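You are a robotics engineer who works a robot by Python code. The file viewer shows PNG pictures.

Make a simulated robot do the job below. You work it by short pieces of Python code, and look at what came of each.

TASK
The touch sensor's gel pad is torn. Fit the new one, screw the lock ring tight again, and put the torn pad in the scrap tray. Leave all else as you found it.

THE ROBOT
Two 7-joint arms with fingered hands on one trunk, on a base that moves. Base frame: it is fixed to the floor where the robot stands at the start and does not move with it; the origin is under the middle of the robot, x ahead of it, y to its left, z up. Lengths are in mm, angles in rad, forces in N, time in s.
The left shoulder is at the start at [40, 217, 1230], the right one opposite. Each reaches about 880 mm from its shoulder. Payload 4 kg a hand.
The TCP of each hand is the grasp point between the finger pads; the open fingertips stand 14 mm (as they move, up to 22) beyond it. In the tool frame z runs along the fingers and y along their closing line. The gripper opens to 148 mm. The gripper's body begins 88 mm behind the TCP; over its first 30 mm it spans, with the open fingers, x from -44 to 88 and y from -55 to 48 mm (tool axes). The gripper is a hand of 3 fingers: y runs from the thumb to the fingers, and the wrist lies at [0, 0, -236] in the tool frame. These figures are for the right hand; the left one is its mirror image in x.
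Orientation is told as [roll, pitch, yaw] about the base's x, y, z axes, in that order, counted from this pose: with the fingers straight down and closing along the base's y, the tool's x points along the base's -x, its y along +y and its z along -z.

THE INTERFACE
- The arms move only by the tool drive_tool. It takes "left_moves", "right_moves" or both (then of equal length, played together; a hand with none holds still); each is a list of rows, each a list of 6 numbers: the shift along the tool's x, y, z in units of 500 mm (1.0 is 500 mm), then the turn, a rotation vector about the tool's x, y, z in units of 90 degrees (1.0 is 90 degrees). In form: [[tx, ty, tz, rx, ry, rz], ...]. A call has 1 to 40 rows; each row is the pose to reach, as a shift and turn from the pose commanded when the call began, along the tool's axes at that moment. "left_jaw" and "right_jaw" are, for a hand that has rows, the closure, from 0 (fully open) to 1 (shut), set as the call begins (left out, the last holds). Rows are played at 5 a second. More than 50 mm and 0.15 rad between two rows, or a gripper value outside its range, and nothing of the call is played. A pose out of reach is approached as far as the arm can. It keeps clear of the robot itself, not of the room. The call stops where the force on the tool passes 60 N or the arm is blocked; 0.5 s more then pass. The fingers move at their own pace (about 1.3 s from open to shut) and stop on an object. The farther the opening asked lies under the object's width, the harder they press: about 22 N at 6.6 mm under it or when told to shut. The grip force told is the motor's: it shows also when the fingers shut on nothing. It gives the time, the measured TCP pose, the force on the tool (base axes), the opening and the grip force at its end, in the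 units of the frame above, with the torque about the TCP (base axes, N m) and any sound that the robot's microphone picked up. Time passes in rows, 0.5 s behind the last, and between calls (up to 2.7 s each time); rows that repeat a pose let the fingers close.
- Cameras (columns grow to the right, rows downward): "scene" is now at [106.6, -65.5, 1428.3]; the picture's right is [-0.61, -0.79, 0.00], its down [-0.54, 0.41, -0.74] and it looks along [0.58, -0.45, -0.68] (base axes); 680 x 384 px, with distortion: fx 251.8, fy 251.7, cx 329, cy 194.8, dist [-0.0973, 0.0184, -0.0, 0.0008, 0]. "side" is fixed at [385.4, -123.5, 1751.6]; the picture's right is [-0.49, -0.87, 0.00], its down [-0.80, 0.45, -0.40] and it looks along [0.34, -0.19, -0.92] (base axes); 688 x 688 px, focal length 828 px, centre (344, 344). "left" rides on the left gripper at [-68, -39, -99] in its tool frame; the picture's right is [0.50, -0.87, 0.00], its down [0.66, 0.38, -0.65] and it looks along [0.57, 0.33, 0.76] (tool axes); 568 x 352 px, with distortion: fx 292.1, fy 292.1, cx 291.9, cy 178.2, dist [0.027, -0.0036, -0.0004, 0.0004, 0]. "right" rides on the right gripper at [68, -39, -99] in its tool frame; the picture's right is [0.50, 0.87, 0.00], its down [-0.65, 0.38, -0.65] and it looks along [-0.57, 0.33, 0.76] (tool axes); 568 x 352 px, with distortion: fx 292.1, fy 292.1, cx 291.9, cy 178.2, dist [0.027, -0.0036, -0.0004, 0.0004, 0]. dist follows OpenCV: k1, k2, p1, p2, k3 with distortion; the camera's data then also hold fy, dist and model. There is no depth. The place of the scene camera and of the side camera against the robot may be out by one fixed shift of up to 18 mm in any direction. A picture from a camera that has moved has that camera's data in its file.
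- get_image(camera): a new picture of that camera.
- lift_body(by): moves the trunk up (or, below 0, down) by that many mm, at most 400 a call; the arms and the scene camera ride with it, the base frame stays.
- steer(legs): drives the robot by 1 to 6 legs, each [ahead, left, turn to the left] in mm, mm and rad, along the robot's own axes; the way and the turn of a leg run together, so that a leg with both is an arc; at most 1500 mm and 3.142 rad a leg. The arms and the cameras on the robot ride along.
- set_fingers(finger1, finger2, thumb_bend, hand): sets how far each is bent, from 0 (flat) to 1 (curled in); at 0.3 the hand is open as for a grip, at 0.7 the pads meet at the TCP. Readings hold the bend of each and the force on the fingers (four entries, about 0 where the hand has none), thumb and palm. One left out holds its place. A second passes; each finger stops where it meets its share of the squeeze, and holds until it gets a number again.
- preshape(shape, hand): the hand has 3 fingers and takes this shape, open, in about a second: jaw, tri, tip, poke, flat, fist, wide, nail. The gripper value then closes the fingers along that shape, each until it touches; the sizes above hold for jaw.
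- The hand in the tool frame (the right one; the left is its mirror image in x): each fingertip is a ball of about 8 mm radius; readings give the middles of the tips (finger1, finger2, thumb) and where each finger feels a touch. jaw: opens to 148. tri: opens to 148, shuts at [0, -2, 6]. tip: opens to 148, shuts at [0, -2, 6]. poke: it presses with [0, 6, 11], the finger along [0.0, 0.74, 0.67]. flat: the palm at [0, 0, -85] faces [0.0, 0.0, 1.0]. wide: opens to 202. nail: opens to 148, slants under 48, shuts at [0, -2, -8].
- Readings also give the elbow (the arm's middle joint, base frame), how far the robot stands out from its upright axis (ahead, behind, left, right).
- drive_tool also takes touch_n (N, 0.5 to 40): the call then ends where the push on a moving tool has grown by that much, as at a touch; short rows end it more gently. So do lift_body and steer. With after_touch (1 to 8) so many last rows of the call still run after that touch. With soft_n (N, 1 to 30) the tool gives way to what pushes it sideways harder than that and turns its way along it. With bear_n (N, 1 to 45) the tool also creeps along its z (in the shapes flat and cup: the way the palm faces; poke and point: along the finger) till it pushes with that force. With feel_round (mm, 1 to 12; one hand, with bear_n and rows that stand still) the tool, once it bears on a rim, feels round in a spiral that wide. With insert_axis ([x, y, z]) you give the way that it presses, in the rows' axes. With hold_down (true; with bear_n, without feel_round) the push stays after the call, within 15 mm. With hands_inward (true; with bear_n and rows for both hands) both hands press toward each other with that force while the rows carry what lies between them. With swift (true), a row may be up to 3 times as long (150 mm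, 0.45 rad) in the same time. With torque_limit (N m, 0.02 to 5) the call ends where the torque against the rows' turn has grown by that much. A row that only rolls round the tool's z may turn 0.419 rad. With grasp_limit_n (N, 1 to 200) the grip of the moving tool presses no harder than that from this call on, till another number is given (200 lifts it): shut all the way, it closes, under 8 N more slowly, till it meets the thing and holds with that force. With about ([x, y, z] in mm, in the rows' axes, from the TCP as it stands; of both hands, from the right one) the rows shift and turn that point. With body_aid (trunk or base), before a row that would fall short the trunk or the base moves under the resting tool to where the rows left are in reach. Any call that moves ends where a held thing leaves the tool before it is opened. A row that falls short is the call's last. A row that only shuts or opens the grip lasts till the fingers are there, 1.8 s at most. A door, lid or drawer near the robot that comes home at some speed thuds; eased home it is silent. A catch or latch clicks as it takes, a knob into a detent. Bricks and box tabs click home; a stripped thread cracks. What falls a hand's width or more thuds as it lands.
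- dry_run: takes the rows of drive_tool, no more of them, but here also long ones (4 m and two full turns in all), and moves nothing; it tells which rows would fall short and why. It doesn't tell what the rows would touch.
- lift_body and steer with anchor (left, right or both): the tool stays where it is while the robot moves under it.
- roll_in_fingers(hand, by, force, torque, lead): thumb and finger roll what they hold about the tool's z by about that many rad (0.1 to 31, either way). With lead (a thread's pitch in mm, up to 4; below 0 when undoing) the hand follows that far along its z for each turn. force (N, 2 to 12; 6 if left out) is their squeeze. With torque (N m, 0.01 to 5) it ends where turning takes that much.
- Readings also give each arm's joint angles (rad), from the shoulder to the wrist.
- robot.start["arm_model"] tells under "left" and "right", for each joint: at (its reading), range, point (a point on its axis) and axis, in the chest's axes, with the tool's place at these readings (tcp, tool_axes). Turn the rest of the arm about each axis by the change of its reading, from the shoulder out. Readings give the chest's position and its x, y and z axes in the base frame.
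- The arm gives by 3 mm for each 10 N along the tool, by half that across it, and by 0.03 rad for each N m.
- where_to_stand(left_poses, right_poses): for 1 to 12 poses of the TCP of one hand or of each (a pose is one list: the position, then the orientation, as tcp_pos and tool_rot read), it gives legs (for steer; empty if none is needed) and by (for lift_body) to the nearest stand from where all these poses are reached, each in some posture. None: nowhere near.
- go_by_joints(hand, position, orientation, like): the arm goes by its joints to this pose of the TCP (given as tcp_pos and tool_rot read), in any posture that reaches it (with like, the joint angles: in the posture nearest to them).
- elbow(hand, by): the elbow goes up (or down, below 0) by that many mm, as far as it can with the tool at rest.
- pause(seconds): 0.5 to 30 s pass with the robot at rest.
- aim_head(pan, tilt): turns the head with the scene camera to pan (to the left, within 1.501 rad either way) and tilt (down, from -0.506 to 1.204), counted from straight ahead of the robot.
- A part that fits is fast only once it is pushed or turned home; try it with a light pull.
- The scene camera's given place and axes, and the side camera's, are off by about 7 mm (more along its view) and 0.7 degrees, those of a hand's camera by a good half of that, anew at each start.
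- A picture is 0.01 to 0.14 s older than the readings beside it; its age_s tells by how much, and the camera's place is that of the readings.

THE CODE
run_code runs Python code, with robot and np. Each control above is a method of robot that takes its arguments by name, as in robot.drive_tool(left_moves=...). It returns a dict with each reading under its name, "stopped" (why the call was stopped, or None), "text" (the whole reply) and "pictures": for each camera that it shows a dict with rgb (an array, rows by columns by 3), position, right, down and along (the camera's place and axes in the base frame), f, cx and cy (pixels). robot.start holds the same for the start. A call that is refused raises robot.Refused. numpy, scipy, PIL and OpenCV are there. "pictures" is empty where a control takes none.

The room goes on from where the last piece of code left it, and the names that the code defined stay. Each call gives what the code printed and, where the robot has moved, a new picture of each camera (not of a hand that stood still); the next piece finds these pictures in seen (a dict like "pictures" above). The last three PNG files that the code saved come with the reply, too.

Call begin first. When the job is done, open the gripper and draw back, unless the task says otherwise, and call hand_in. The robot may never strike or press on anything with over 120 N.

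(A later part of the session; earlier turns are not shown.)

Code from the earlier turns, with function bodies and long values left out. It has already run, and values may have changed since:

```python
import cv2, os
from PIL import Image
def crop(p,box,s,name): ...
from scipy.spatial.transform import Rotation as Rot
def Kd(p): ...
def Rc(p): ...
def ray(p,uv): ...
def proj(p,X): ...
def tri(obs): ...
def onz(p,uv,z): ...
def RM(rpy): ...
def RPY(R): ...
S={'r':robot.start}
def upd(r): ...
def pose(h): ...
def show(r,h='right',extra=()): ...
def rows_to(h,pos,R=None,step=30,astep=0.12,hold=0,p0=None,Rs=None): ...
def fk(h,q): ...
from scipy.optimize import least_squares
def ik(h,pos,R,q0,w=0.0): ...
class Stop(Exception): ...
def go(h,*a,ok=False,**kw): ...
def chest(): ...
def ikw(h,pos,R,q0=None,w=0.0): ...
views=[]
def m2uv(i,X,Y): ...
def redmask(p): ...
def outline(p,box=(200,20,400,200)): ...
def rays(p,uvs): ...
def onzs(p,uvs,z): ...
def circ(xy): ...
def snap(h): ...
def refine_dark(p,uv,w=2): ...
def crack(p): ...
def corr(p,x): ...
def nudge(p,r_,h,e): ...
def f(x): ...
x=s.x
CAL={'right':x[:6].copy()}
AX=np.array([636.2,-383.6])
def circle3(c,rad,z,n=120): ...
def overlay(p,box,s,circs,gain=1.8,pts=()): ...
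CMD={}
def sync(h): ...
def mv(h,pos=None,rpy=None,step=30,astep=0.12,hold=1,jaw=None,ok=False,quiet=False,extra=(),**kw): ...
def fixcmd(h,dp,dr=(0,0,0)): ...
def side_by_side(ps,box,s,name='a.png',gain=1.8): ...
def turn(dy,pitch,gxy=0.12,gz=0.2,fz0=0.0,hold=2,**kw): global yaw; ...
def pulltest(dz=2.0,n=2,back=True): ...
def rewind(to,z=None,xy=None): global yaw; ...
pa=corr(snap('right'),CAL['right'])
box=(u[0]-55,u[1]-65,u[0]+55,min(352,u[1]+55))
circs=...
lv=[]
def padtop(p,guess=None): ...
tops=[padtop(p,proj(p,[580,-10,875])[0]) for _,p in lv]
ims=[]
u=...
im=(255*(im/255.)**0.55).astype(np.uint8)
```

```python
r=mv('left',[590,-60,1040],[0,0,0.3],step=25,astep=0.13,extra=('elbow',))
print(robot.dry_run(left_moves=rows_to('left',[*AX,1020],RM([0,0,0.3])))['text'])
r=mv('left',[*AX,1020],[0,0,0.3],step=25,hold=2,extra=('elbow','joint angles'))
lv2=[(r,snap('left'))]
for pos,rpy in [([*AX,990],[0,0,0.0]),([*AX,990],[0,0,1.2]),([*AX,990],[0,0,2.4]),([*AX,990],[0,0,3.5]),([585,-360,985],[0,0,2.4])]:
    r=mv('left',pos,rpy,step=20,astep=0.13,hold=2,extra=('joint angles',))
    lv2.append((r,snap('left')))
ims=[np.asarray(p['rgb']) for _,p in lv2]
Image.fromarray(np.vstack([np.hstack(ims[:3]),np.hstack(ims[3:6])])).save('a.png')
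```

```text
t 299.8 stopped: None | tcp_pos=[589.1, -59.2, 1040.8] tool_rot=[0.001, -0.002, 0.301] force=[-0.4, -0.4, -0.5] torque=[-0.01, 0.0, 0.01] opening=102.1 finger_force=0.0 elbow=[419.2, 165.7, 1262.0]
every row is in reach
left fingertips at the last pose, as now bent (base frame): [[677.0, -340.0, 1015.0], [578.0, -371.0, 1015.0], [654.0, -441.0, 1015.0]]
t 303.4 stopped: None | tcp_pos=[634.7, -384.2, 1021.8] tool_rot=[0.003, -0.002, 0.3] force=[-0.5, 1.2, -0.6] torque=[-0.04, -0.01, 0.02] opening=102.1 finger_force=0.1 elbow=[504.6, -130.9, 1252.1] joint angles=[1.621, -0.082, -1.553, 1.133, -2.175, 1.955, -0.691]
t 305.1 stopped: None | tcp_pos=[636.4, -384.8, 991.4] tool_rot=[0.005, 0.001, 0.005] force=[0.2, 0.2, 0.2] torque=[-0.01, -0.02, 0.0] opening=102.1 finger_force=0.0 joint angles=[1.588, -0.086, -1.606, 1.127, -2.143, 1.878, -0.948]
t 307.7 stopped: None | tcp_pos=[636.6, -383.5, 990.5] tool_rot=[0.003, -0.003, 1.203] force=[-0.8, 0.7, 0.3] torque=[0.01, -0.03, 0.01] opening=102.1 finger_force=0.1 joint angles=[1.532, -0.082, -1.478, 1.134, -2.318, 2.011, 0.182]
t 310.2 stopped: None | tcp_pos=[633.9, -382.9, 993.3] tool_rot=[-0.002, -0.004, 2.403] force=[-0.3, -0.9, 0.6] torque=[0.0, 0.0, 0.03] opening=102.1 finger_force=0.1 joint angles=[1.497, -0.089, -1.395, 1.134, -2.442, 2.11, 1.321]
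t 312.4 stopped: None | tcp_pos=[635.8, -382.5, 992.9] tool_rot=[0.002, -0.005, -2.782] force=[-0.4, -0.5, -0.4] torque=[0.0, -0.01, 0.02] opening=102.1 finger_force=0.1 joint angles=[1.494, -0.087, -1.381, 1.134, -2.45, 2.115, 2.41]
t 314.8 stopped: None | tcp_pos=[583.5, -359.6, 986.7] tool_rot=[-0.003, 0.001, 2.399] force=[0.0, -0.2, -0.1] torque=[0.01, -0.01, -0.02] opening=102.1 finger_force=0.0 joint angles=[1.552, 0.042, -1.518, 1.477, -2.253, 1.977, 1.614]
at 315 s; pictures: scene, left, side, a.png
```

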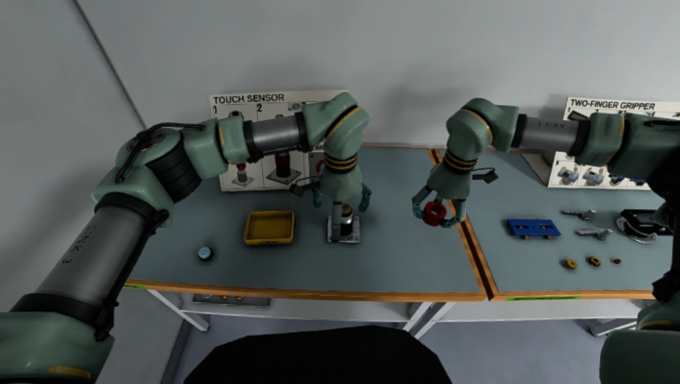

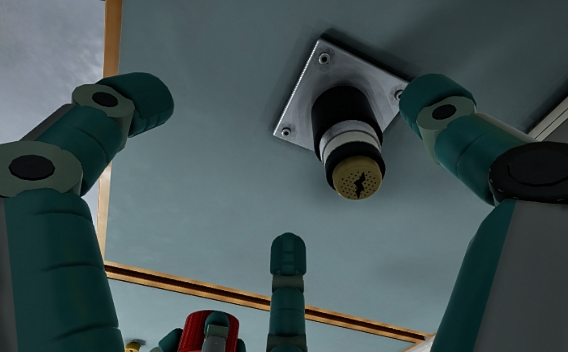

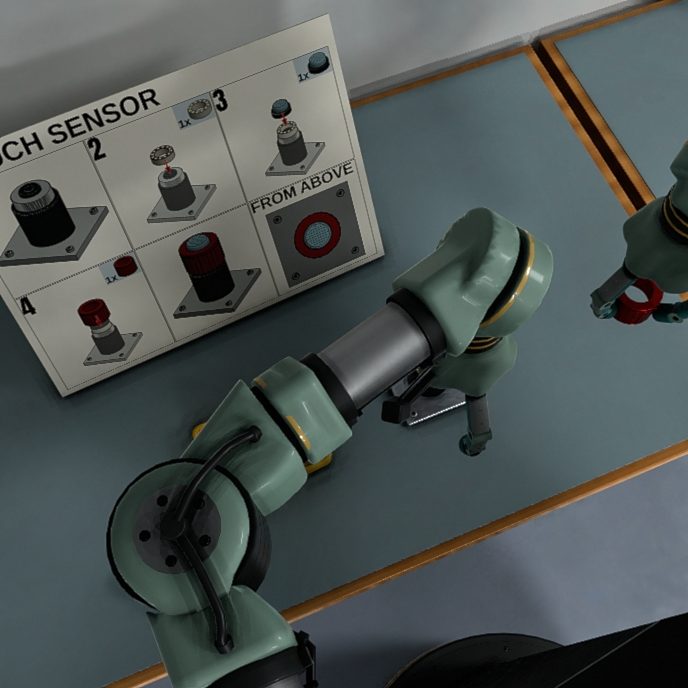

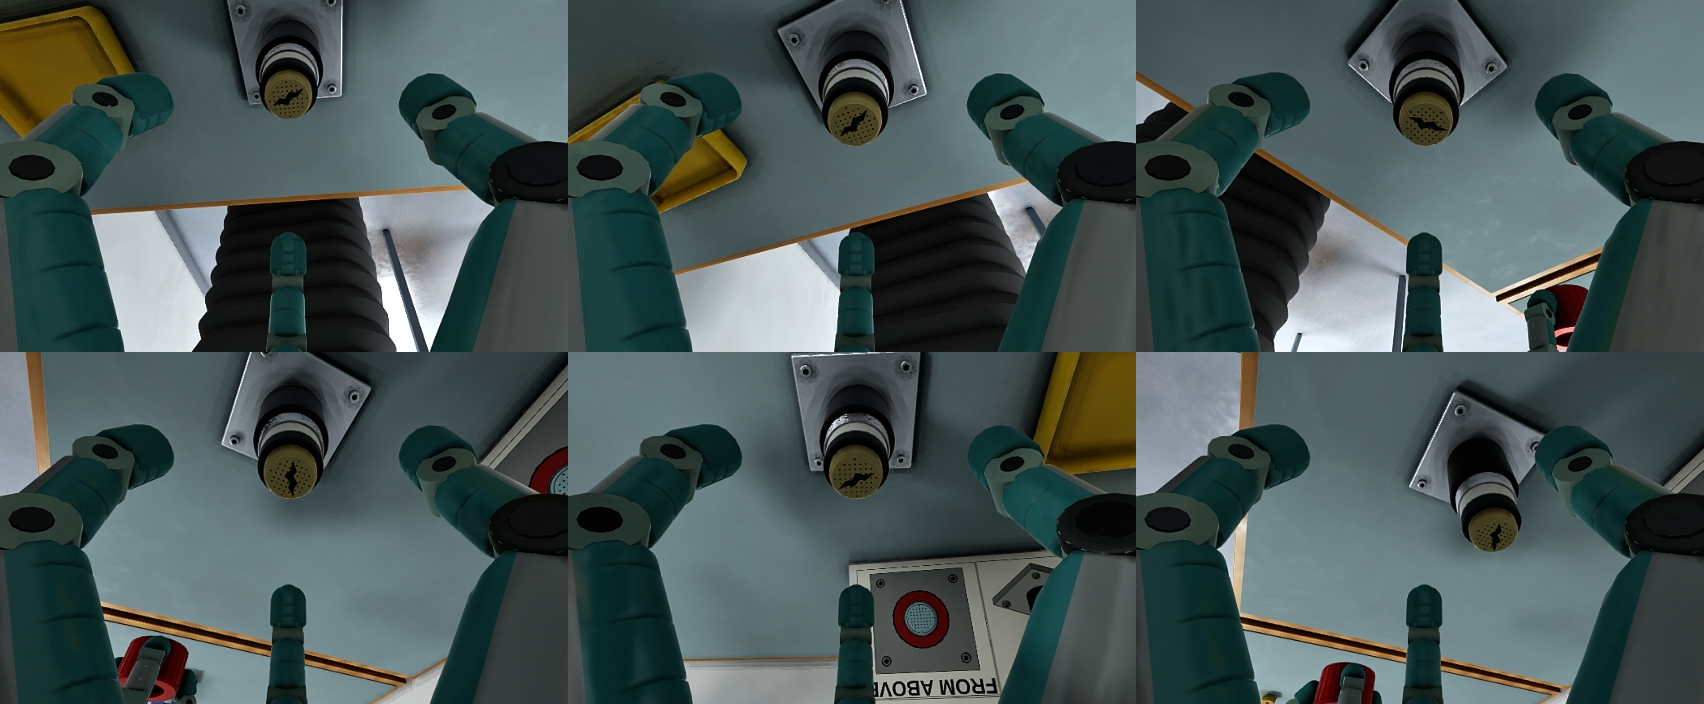

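```python
XS=x[6:27].reshape(7,3).copy()
scrL={0:[(241,11),(329,3),(255,98),(332,89)],1:[(226,40),(345,89)],2:[(228,66),(354,69)],3:[(235,88),(356,47)],4:[(237,19),(337,15),(248,112),(333,108)],5:[(324,59),(286,132)]}
obsL=[]
def crack2(p,g):
    a=np.asarray(p['rgb']).astype(float);yy,xx=np.mgrid[:a.shape[0],:a.shape[1]]
    y=((a[...,1]>1.25*a[...,2])&(a[...,1]>35)&(a[...,0]<1.5*a[...,1])&(np.hypot(xx-g[0],yy-g[1])<45)).astype(np.uint8)
    cs,_=cv2.findContours(y,cv2.RETR_EXTERNAL,cv2.CHAIN_APPROX_NONE);cc=max(cs,key=cv2.contourArea)
    m=np.zeros_like(y);cv2.fillConvexPoly(m,cv2.convexHull(cc),1);m=cv2.erode(m,np.ones((5,5)))
    g=a[...,1];med=np.median(g[m>0]);d=((g<0.45*med)&(m>0)).astype(np.uint8)
    n,lab,st,ce=cv2.connectedComponentsWithStats(d);k=1+st[1:,4].argmax()
    return tuple(ce[k])
for i,L in scrL.items():
    p=lv2[i][1]
    for uv in L:
        if uv[1]<6: continue
        uv2=refine_dark(p,uv,1.6);X=onz(p,uv2,860);k=int(X[0]>636)*2+int(X[1]>-383);obsL.append((i,k,uv2))
    obsL.append((i,4,crack2(p,proj(p,XS[4])[0])))
allv=lv2+lv
for i in range(6): obsL.append((6+i,5,tuple(tops[i][0])))
def fl(y):
    X=np.vstack([XS[:5]+y[6:9],y[9:12]]);E=y[12:].reshape(12,6)
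    ps=[nudge(corr(p,y[:6]),r_,'left',E[i]) for i,(r_,p) in enumerate(allv)]
    res=[(proj(ps[i],X[k])[0]-uv)/0.5 for i,k,uv in obsL]
    return np.r_[np.ravel(res),y[:3]/3,y[3:6]/0.006,y[6:9]/2,(E[:,:3]/0.8).ravel(),(E[:,3:]/0.003).ravel()]
s=least_squares(fl,np.r_[np.zeros(9),584,-8,880,np.zeros(72)],loss='soft_l1');y=s.x
sd=np.sqrt(np.diag(np.linalg.inv(s.jac.T@s.jac)))
print('cam',y[:6].round(4),'shift',y[6:9].round(2),sd[6:9].round(2),'newpad',y[9:12].round(1),sd[9:12].round(1),'rms',np.sqrt(np.mean(s.fun[:2*len(obsL)]**2))*0.5)
EL=y[12:].reshape(12,6);print(EL.round(4))
CAL['left']=y[:6].copy();NP=y[9:12].copy()
VL=[nudge(corr(p,y[:6]),r_,'left',EL[i]) for i,(r_,p) in enumerate(allv)]
AXL=AX+y[6:8]
for i in range(12):
    r_=allv[i][0];print(np.array(r_['left_tcp_pos'])+EL[i,:3])
p=VL[5];u=proj(p,[*AXL,925])[0].astype(int);dz=y[8]
circs=[(AXL,21,907+dz,(0,255,0)),(AXL,19,917+dz,(255,255,0)),(AXL,19,927+dz,(0,255,255)),(AXL,19,937+dz,(255,0,255)),(AXL,12.5,948.7+dz,(255,0,0))]
a1=overlay(p,(u[0]-50,u[1]-55,u[0]+50,u[1]+55),8,circs,gain=1.5)
p=VL[9];u=proj(p,NP)[0].astype(int)
circs=[(NP,19,NP[2]-21.7,(0,255,255)),(NP,19,NP[2]-11.7,(255,0,255)),(NP,12.5,NP[2],(255,0,0))]
a2=overlay(p,(u[0]-50,u[1]-70,u[0]+50,u[1]+40),8,circs,gain=1.5)
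Image.fromarray(np.hstack([a1,a2])[::-1,::-1]).save('a.png')
```

```text
cam [ 2.7085e+00 -1.6598e+00 -7.1260e-01  1.2500e-02 -2.4000e-03 -1.7000e-03] shift [0.32 1.36 0.22] [0.41 0.47 1.73] newpad [585.2  -7.8 873.7] [0.4 0.4 2. ] rms 0.2703274606072045
[[-6.2500e-02  5.7390e-01  8.6820e-01  1.6000e-03 -5.0000e-04 -5.0000e-04]
 [-1.2610e-01 -1.1576e+00 -6.0460e-01 -8.0000e-04  2.0000e-04 -3.0000e-04]
 [ 2.5850e-01  9.3600e-02 -5.3490e-01 -6.0000e-04  2.0000e-04  2.0000e-04]
 [ 2.8570e-01 -3.6750e-01  2.2680e-01  7.0000e-04  1.3000e-03  4.0000e-04]
 [ 1.4000e-02  3.2710e-01 -1.3830e-01  2.8000e-03 -3.0000e-04 -5.0000e-04]
 [-4.5040e-01 -5.0300e-02  2.3010e-01 -2.0000e-04  1.9000e-03  5.0000e-04]
 [-1.8100e-02 -4.5170e-01 -1.2330e-01 -3.0000e-04  0.0000e+00 -0.0000e+00]
 [-1.0870e-01  2.3240e-01 -5.8600e-02  1.0000e-04  1.0000e-04  0.0000e+00]
 [-5.7760e-01 -3.1040e-01 -1.3910e-01 -2.0000e-04  3.0000e-04  0.0000e+00]
 [ 1.1840e-01  2.6600e-02  7.6300e-02  0.0000e+00 -1.0000e-04  0.0000e+00]
 [ 2.1960e-01 -8.2800e-02 -1.0880e-01 -1.0000e-04 -1.0000e-04 -0.0000e+00]
 [ 2.8100e-01  6.7370e-01  3.8820e-01  4.0000e-04 -2.0000e-04  0.0000e+00]]
[ 634.63747906 -383.62609888 1022.66820741]
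[ 636.27387426 -385.95761288  990.79540683]
[ 636.85847495 -383.40636674  989.96505161]
[ 634.18568532 -383.2675351   993.52684318]
[ 635.81404961 -382.17285286  992.76172907]
[ 583.0496315  -359.65031347  986.93012642]
[576.38193204 -18.15172861 931.67665412]
[577.39131162 -17.56758849 922.04141212]
[576.92239289 -17.81044682 921.76089394]
[520.31842467  -5.57335252 906.47627232]
[575.51963294 -16.18280548 925.79117599]
[575.48099842 -16.72629108 927.48824965]
at 315 s; pictures: a.png
```

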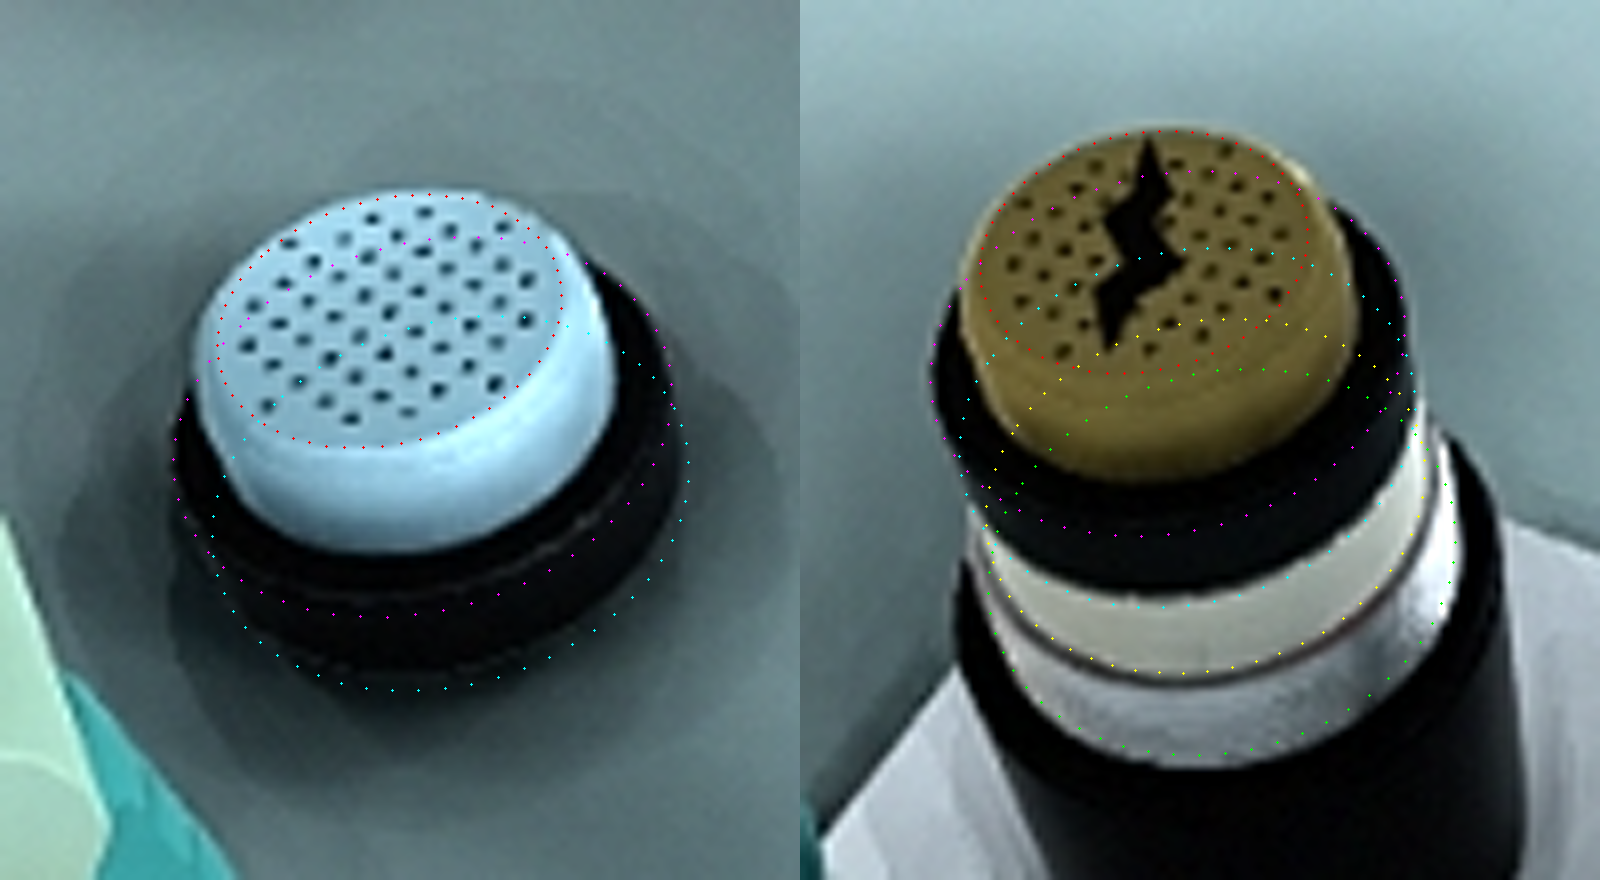

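```python
fixcmd('left',[-0.7,-0.1,1.8])
YL=0.84
tgt=np.array([*(AXL+[0.6,0])])
r=mv('left',[*tgt,995],[0,0,YL],step=20,astep=0.13,hold=1,jaw=0.56)
r=mv('left',[*tgt,968],step=10,hold=3,touch_n=3,extra=('fingertips',))
def camtool(h):
    # camera, corrected, in the tool frame
    r_,p=(lv2[0] if h=='left' else views[0]);t=np.array(r_[h+'_tcp_pos']);R=RM(r_[h+'_tool_rot'])
    out=[]
    for r_,p in (allv if h=='left' else views):
        t=np.array(r_[h+'_tcp_pos']);R=RM(r_[h+'_tool_rot']);q=corr(p,CAL[h])
        out.append(np.r_[R.T@(q['position']-t),Rot.from_matrix(R.T@Rc(q)).as_rotvec()])
    out=np.array(out);print(h,out.mean(0).round(4),out.std(0).round(4));return out.mean(0)
CT={h:camtool(h) for h in ('left','right')}
def intool(h,p):
    q=dict(p);q['position']=CT[h][:3];q['right'],q['down'],q['along']=Rot.from_rotvec(CT[h][3:]).as_matrix().T;return q
pl=snap('left');q=corr(pl,CAL['left'])
u=proj(q,[*AXL,935])[0].astype(int)
circs=[(tgt,21,907+dz,(0,255,0)),(tgt,18.5,928+dz,(0,255,255)),(tgt,12.5,948.7+dz,(255,0,0))]
Image.fromarray(overlay(q,(u[0]-80,u[1]-70,u[0]+80,u[1]+70),6,circs,gain=1.5)).save('a.png')
```

```text
t 317.7 stopped: None | tcp_pos=[638.9, -381.2, 993.9] tool_rot=[0.001, -0.007, 0.84] force=[0.1, -1.0, 0.0] torque=[-0.01, 0.0, 0.02] opening=65.3 finger_force=0.1
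t 319.5 stopped: None | tcp_pos=[638.7, -381.8, 968.1] tool_rot=[0.0, -0.007, 0.842] force=[-0.4, 0.3, 0.3] torque=[-0.02, -0.01, -0.01] opening=65.3 finger_force=0.0 fingertips=[[-35.7, 19.7, 6.5], [35.0, 19.5, 5.7], [-0.2, -39.5, 5.9]]
left [-68.9701 -42.4344 -97.8596  -0.6351   0.3636  -1.0034] [1.1632e+00 1.4177e+00 1.1081e+00 1.5000e-03 1.6000e-03 1.3000e-03]
right [  67.2661  -41.1879 -101.8956   -0.6469   -0.371     0.9981] [0.6907 0.8756 0.9009 0.0017 0.0015 0.0013]
at 320 s; pictures: scene, left, side, a.png
```

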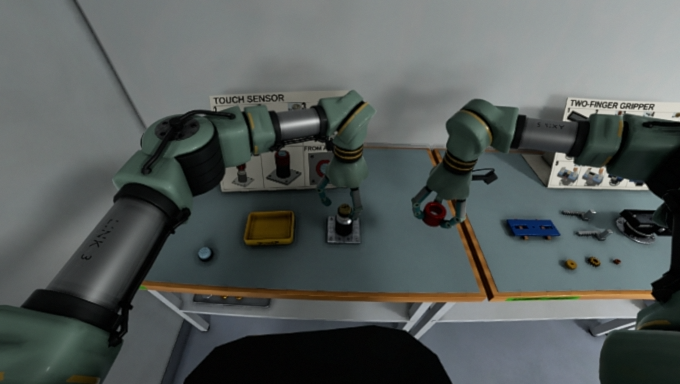

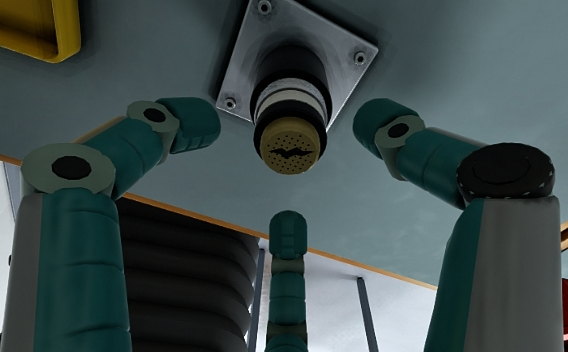

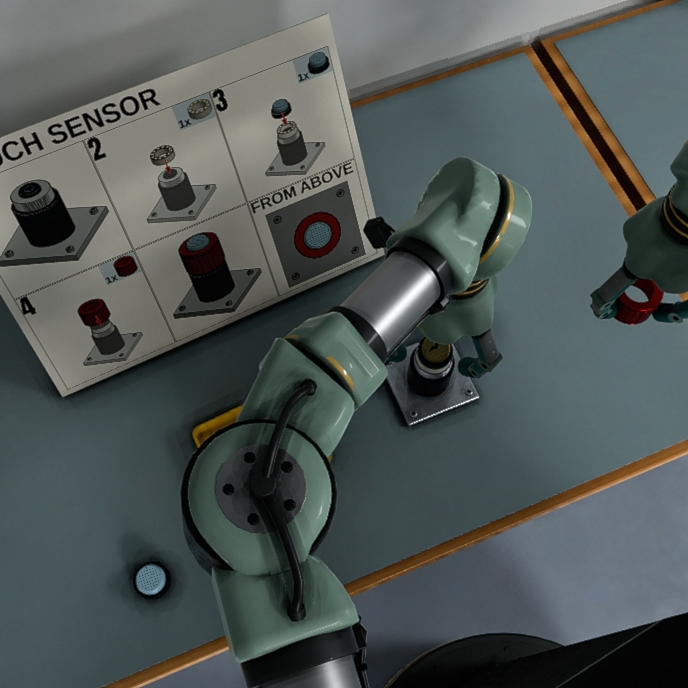

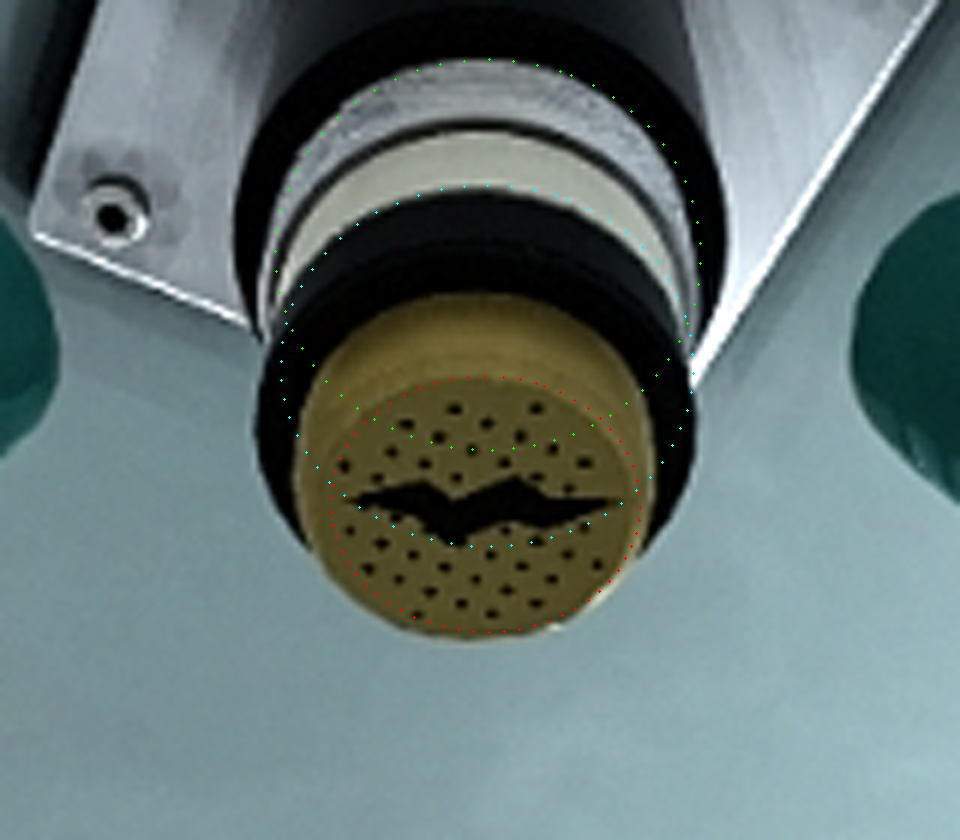

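```python
def tcp_cam(h,p):
    q=corr(p,CAL[h]);R=Rc(q)@Rot.from_rotvec(CT[h][3:]).as_matrix().T
    return q['position']-R@CT[h][:3],R
for r_,p in lv2+[(S['r'],pl)]:
    t,R=tcp_cam('left',p);print(t.round(1),RPY(R).round(3),r_['left_tcp_pos'])
r=mv('left',[*(tgt+[0,-0.5]),941],step=6,hold=3,touch_n=3,extra=('fingertips',))
pl=snap('left');pr=snap('right');t,R=tcp_cam('left',pl);print(t.round(1),RPY(R).round(3))
qt=intool('left',pl)
u=proj(qt,[0,0,0])[0].astype(int)
circs=[((0,0),18.5,13,(0,255,255)),((0,0),18.5,3,(255,0,255)),((0,0),12.5,-8,(255,0,0))]
a1=overlay(qt,(u[0]-110,u[1]-80,u[0]+110,u[1]+80),5,circs,gain=1.5)
u=proj(corr(pr,CAL['right']),[*AX,935])[0].astype(int)
a2=overlay(pr,(u[0]-50,352-100,u[0]+50,352),8,[],gain=2.2)[::-1,::-1]
Image.fromarray(np.hstack([a1,a2])).save('a.png')
```

```text
[ 635.8 -383.5 1021.9] [ 0.001 -0.002  0.297] [634.7, -384.2, 1021.8]
[ 636.3 -382.2  992.5] [0.006 0.002 0.006] [636.4, -384.8, 991.4]
[ 636.6 -381.6  993.4] [ 4.000e-03 -1.000e-03  1.205e+00] [636.6, -383.5, 990.5]
[ 635.5 -381.9  991.9] [-0.003 -0.004  2.404] [633.9, -382.9, 993.3]
[ 636.6 -382.   991.6] [ 2.000e-03 -5.000e-03 -2.783e+00] [635.8, -382.5, 992.9]
[ 584.2 -358.   987. ] [-2.000e-03  3.000e-03  2.398e+00] [583.5, -359.6, 986.7]
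[ 637.4 -380.4  967.6] [-0.001 -0.007  0.843] [638.7, -381.8, 968.1]
t 321.4 stopped: None | tcp_pos=[637.8, -382.8, 941.7] tool_rot=[0.0, -0.007, 0.842] force=[-0.5, 0.8, 0.3] torque=[0.0, -0.01, -0.01] opening=65.3 finger_force=0.0 fingertips=[[-35.7, 19.7, 6.5], [35.0, 19.5, 5.7], [-0.2, -39.5, 5.9]]
[ 638.  -381.9  942.4] [ 0.    -0.008  0.845]
at 321 s; pictures: scene, left, side, a.png
```

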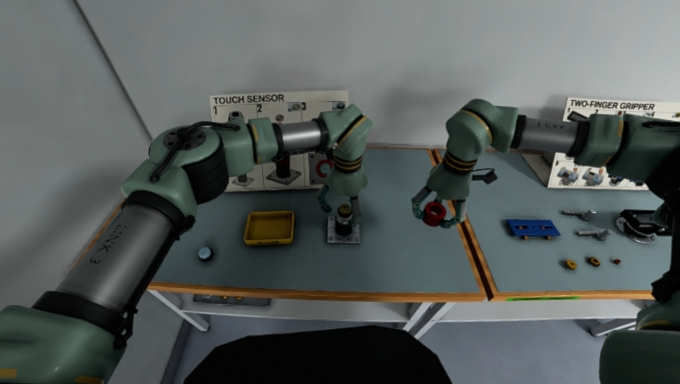

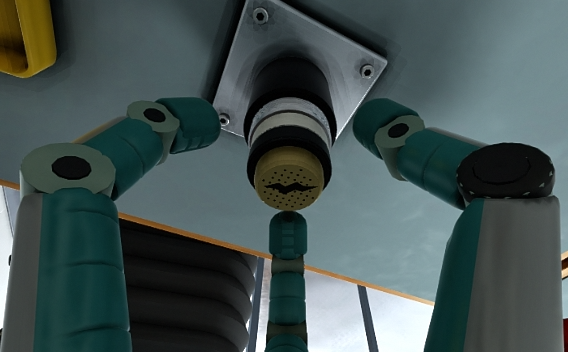

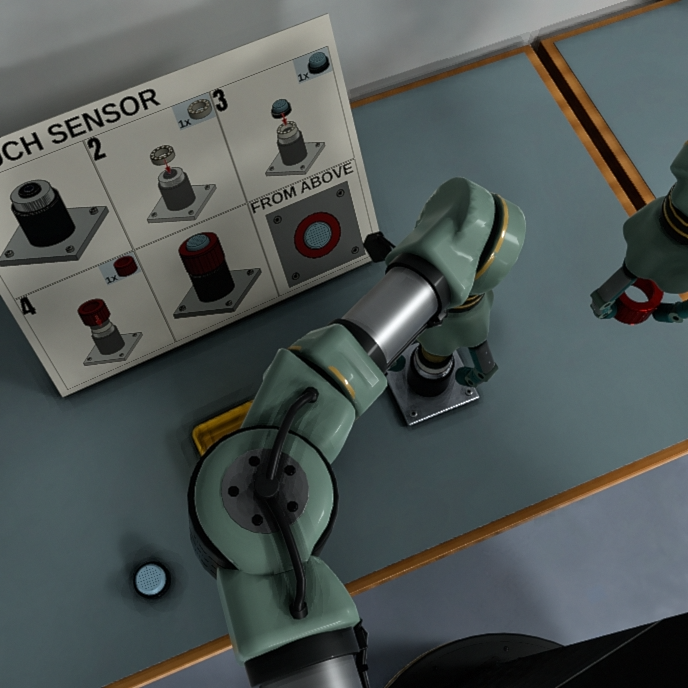

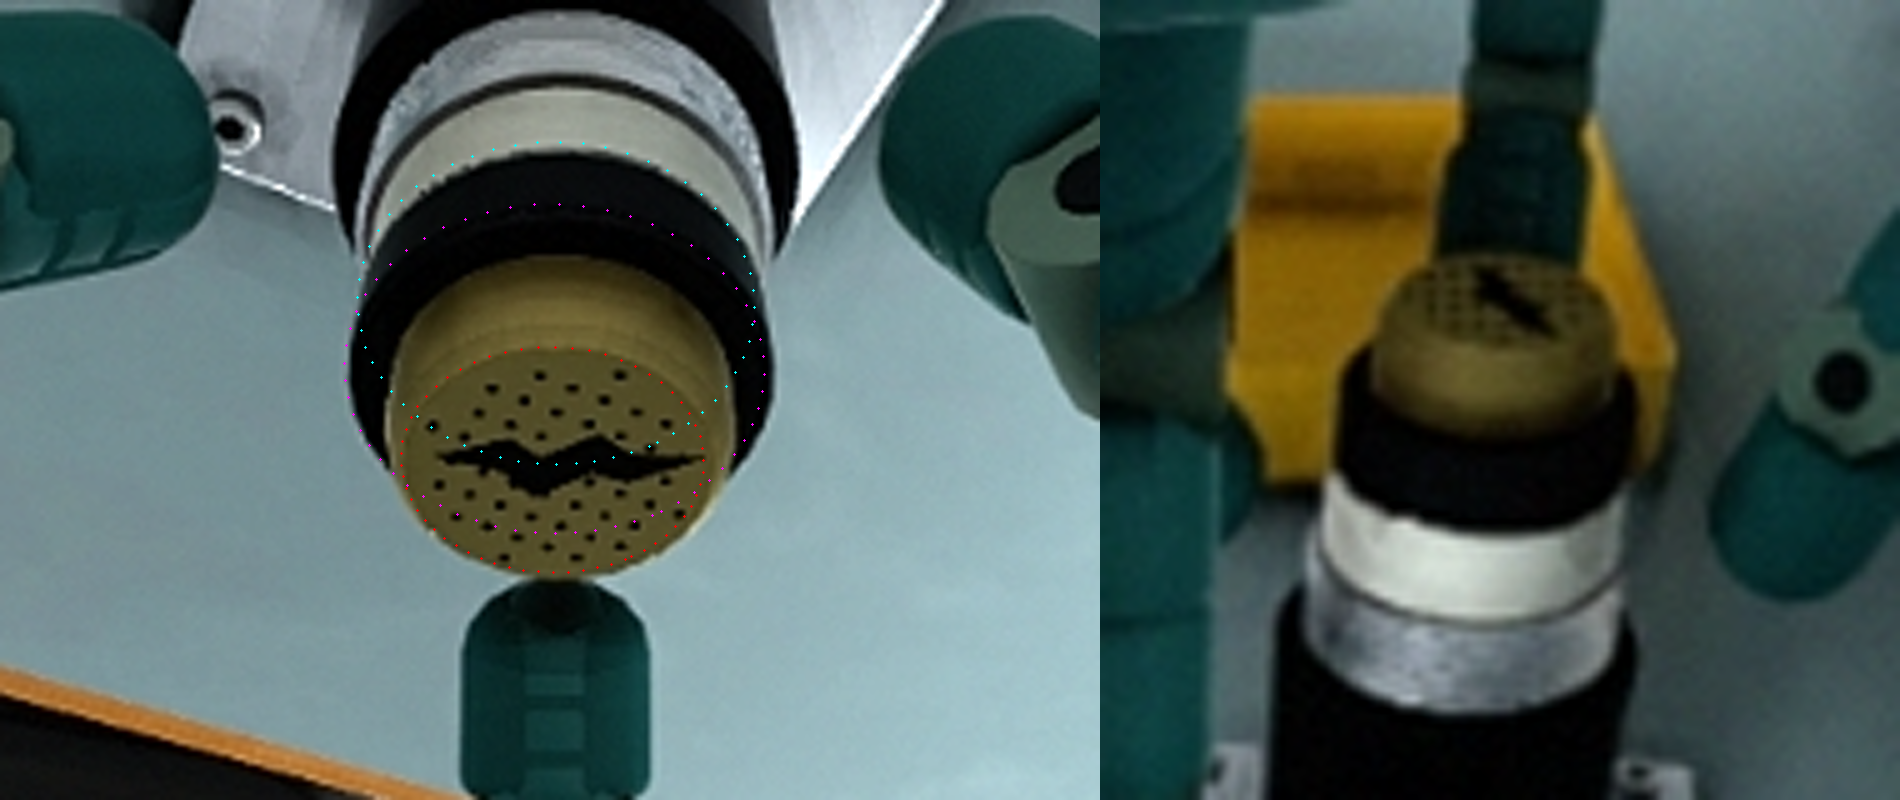

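```python
r=mv('left',CMD['left'][0]+[0.1,-0.7,-0.3],hold=2,jaw=0.66,extra=('fingertips',))
r=mv('left',hold=10,jaw=1,grasp_limit_n=5,extra=('fingertips','finger forces','mean force','touch'))
pl=snap('left');pr=snap('right');t,R=tcp_cam('left',pl);print(t.round(1),RPY(R).round(3),CMD['left'][0])
GRIP_OLD=dict(cmd=CMD['left'][0].copy(),pl=pl,pr=pr,t=t,tips=r['left_fingertips'])
def dual(pl,pr,name='a.png',circs=(((0,0),18.5,13,(0,255,255)),((0,0),18.5,3,(255,0,255)),((0,0),12.5,-8,(255,0,0)))):
    qt=intool('left',pl);u=proj(qt,[0,0,0])[0].astype(int)
    a1=overlay(qt,(u[0]-110,u[1]-100,u[0]+110,u[1]+60),5,circs,gain=1.5)
    u=proj(corr(pr,CAL['right']),[*AX,935])[0].astype(int);v1=min(352,u[1]+50)
    a2=overlay(pr,(u[0]-50,v1-100,u[0]+50,v1),8,[],gain=2.2)[::-1,::-1]
    Image.fromarray(np.hstack([a1,a2])).save(name)
dual(pl,pr)
```

```text
t 322.8 stopped: None | tcp_pos=[637.7, -382.6, 940.3] tool_rot=[0.0, -0.007, 0.842] force=[0.7, -1.0, 0.6] torque=[0.01, -0.04, 0.0] opening=48.9 finger_force=0.0 fingertips=[[-28.7, 15.7, 5.8], [28.8, 15.9, 6.3], [-0.3, -32.8, 5.9]]
t 325.6 stopped: None | tcp_pos=[637.7, -382.6, 940.3] tool_rot=[0.0, -0.007, 0.842] force=[0.3, -0.4, -0.3] torque=[-0.03, 0.0, -0.04] opening=31.3 finger_force=3.5 fingertips=[[-21.2, 11.7, 6.4], [21.4, 13.7, 5.2], [-0.2, -23.9, 6.0]] finger forces=[3.5, 4.2, 0.1, 0.0, 4.0, 0.1] mean force=[-0.11, -0.27, 0.08] touch=[[-15.2, 10.0, 5.7], [17.1, 10.8, 5.9], [0.4, -18.4, 5.6]]
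[ 637.9 -381.2  940.7] [ 0.001 -0.008  0.842] [ 637.21851447 -383.43718781  940.7       ]
at 326 s; pictures: scene, left, side, a.png
```

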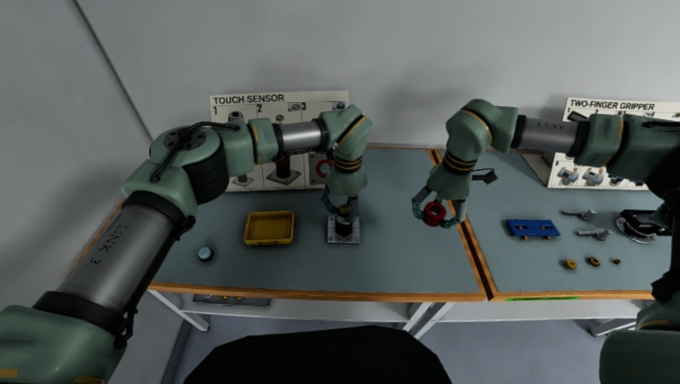

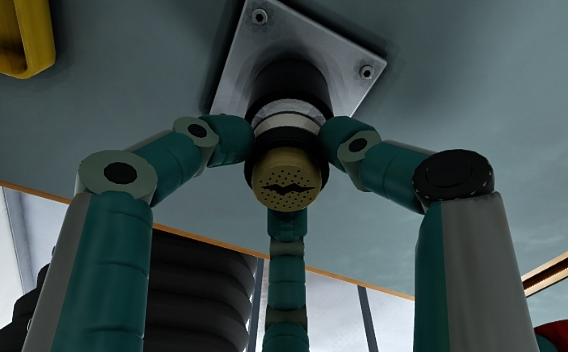

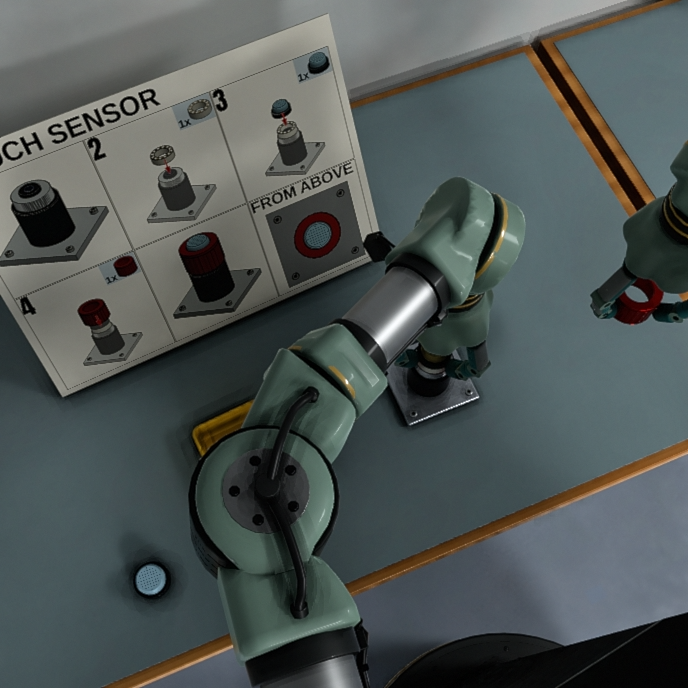

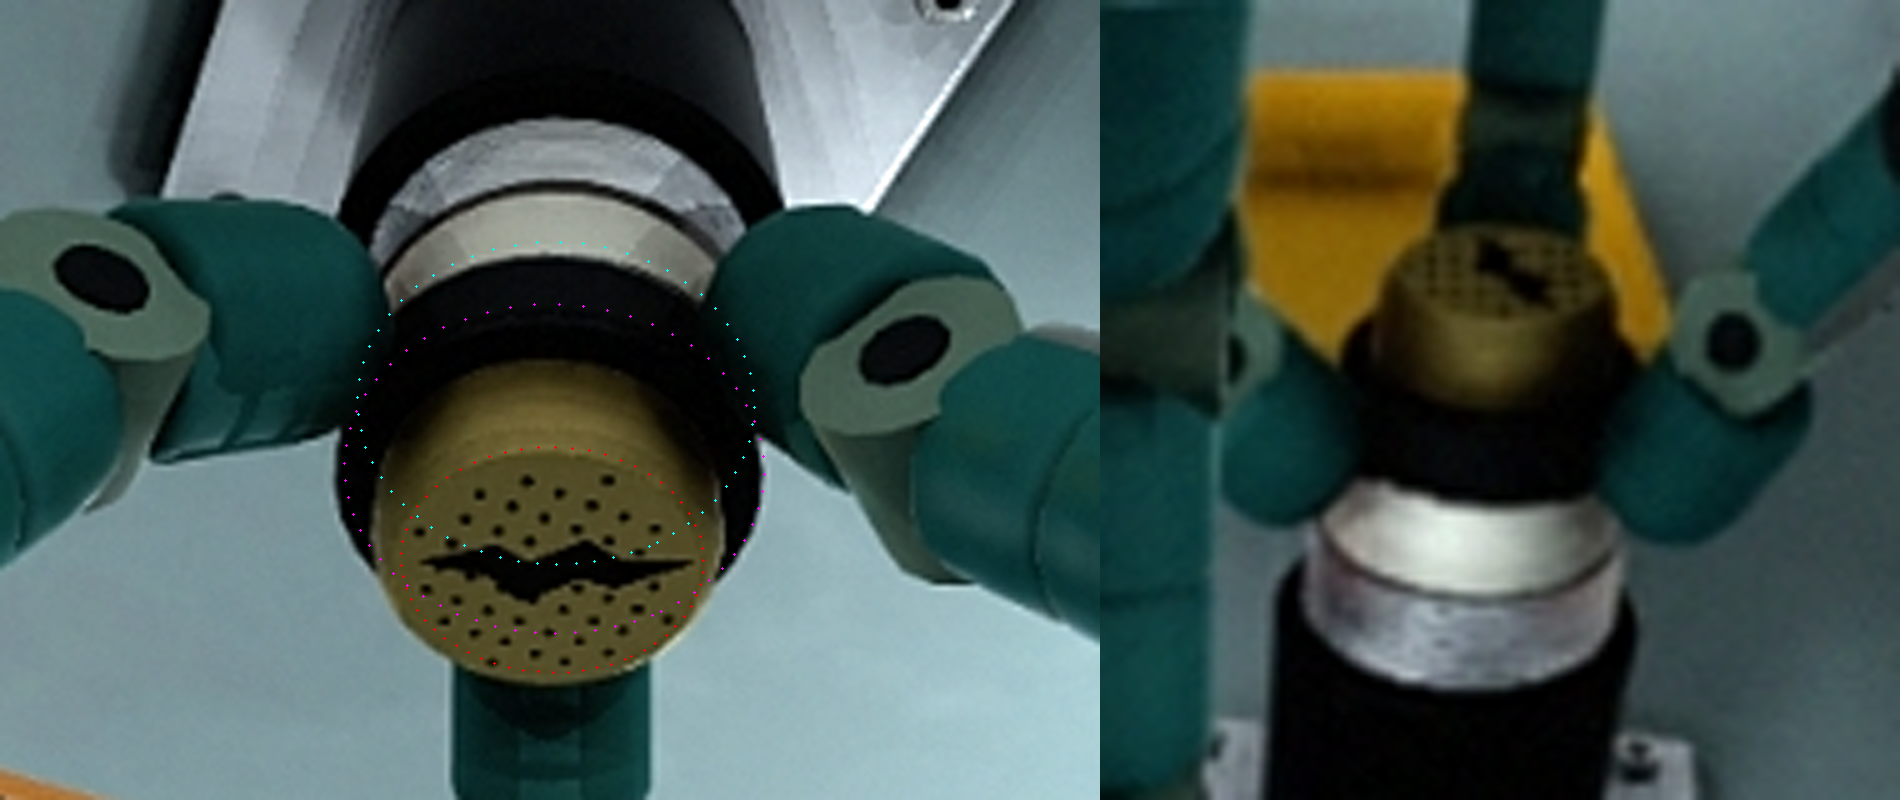

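```python
r=mv('left',hold=3,jaw=1,grasp_limit_n=7,quiet=True)
p=CMD['left'][0].copy()
for k in range(5):
    p[2]+=1.5
    r=mv('left',p,hold=2,quiet=True);F=np.array(r['left_mean force']);print(p.round(1),r['left_tcp_pos'],F,r['left_opening'])
    if np.linalg.norm(F)>4: break
pl=snap('left');pr=snap('right');dual(pl,pr)
```

```text
[ 637.2 -383.4  942.2] [636.6, -381.9, 942.5] [0.22 0.08 0.16] 33.5
[ 637.2 -383.4  943.7] [636.9, -382.4, 943.8] [-0.07  0.17 -0.39] 33.5
[ 637.2 -383.4  945.2] [637.3, -382.4, 947.0] [ 0.15  0.03 -0.48] 33.5
[ 637.2 -383.4  946.7] [637.8, -383.4, 945.7] [ 0.01  0.38 -0.49] 33.5
[ 637.2 -383.4  948.2] [637.2, -381.8, 947.6] [ 0.07  0.05 -0.31] 33.5
at 330 s; pictures: scene, left, side, a.png
```

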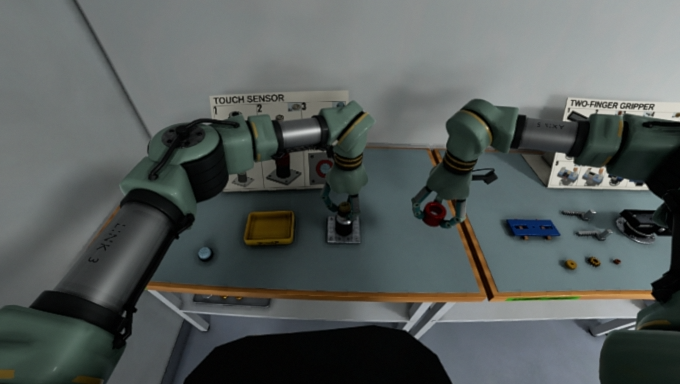

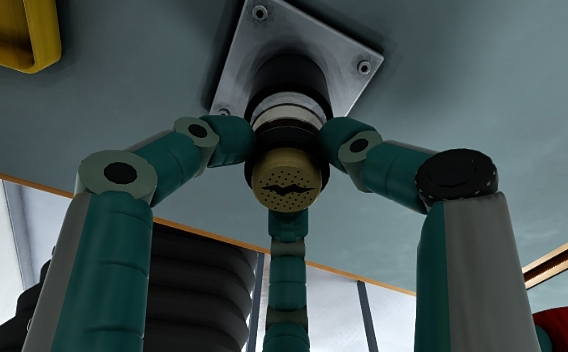

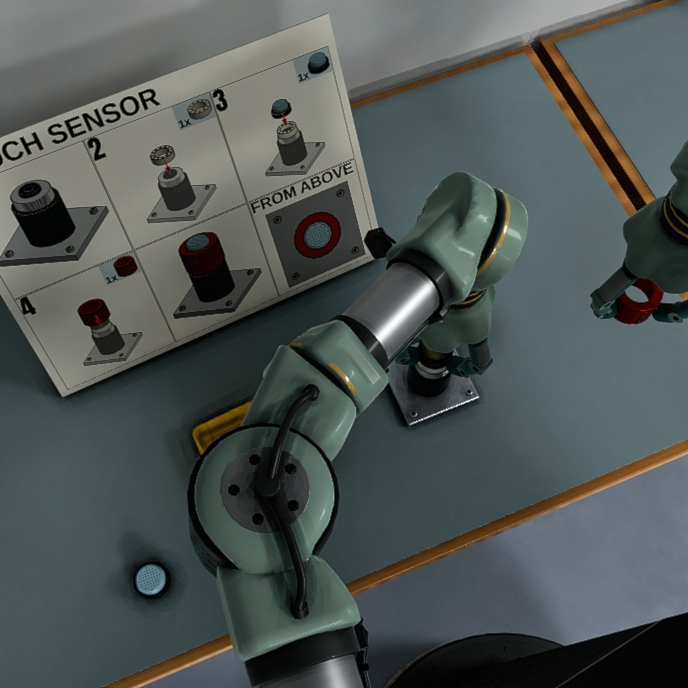

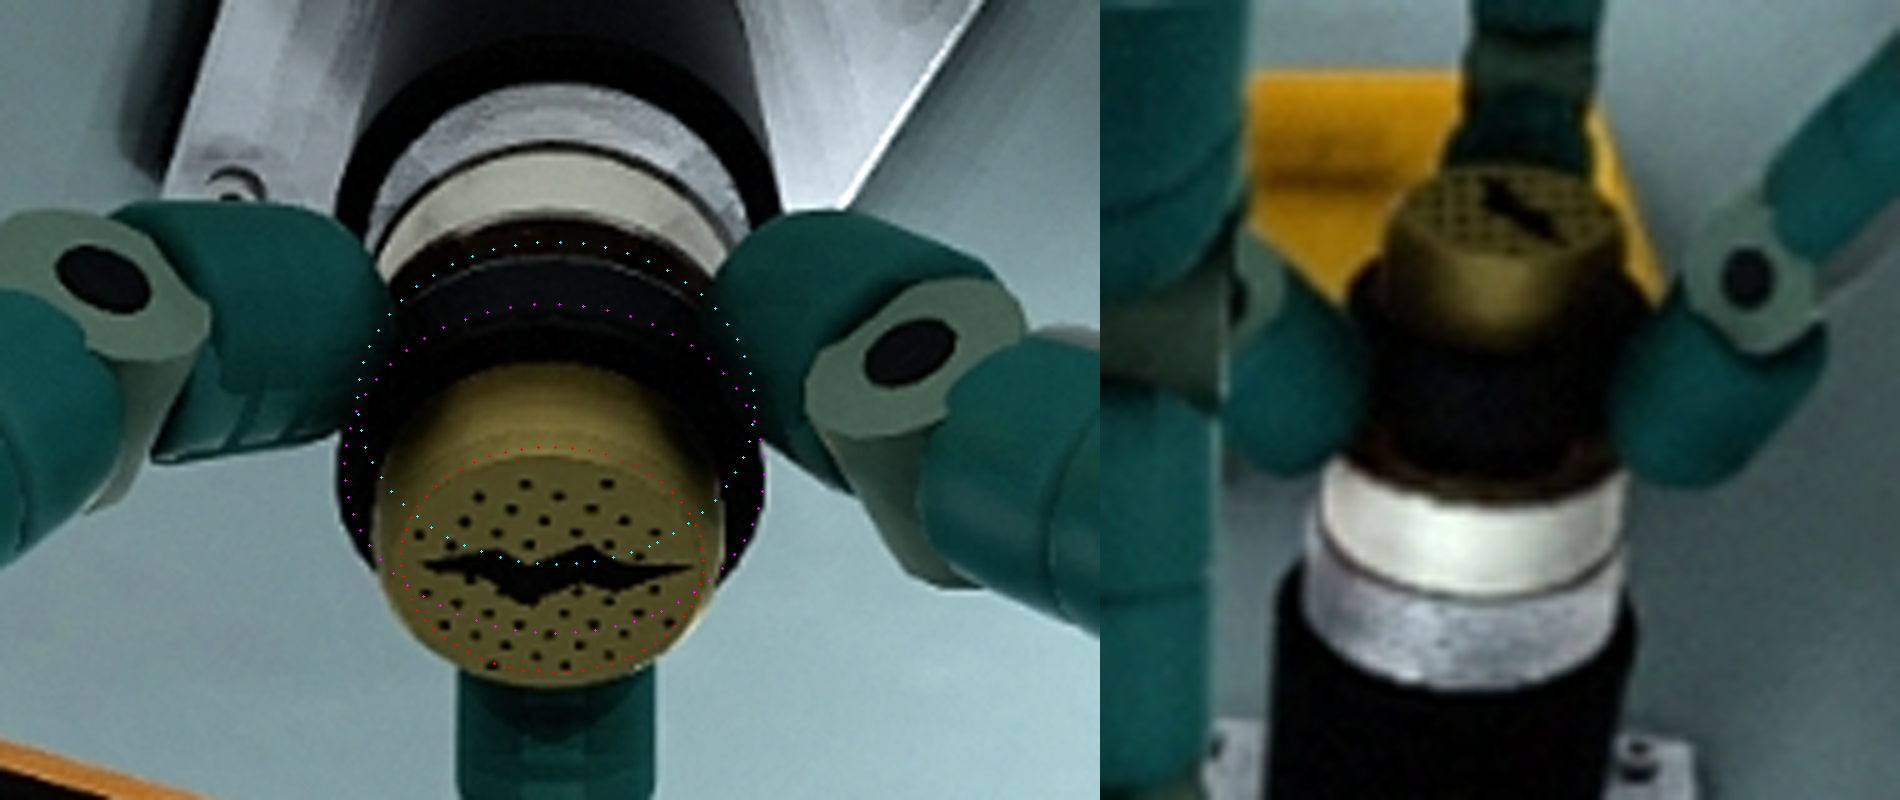

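```python
r=mv('left',CMD['left'][0]+[0,0,12],step=4,hold=1)
pr1=snap('right')
r=mv('left',CMD['left'][0]+[0,0,30],step=10,hold=1)
r=mv('left',CMD['left'][0]+[-38,30,0],step=15,hold=2)
pl=snap('left');pr=snap('right')
q=corr(pl,CAL['left']);u=proj(q,[*AXL,925])[0].astype(int);print(u)
a1=overlay(q,(u[0]-50,max(0,u[1]-50),u[0]+50,max(0,u[1]-50)+100),7,[],gain=1.5)
u=proj(corr(pr,CAL['right']),[*AX,935])[0].astype(int);v1=min(352,u[1]+50)
a2=overlay(pr,(u[0]-40,v1-100,u[0]+40,v1),7,[],gain=2.2)[::-1,::-1]
a3=overlay(pr1,(u[0]-40,v1-100,u[0]+40,v1),7,[],gain=3)[::-1,::-1]
Image.fromarray(np.hstack([a1,a2,a3])).save('a.png')
```

```text
t 331.2 stopped: None | tcp_pos=[637.2, -383.0, 959.6] tool_rot=[0.0, -0.007, 0.842] force=[0.4, -1.0, -0.1] torque=[0.0, 0.02, 0.05] opening=33.4 finger_force=5.2
t 332.2 stopped: None | tcp_pos=[637.6, -383.6, 989.3] tool_rot=[0.0, -0.007, 0.842] force=[0.2, 0.3, -0.5] torque=[0.0, -0.03, 0.0] opening=33.4 finger_force=4.6
t 333.9 stopped: None | tcp_pos=[600.7, -351.7, 988.2] tool_rot=[0.006, -0.004, 0.844] force=[0.4, 0.7, -0.4] torque=[-0.04, -0.03, -0.03] opening=33.4 finger_force=4.8
[365  64]
at 334 s; pictures: scene, left, side, a.png
```

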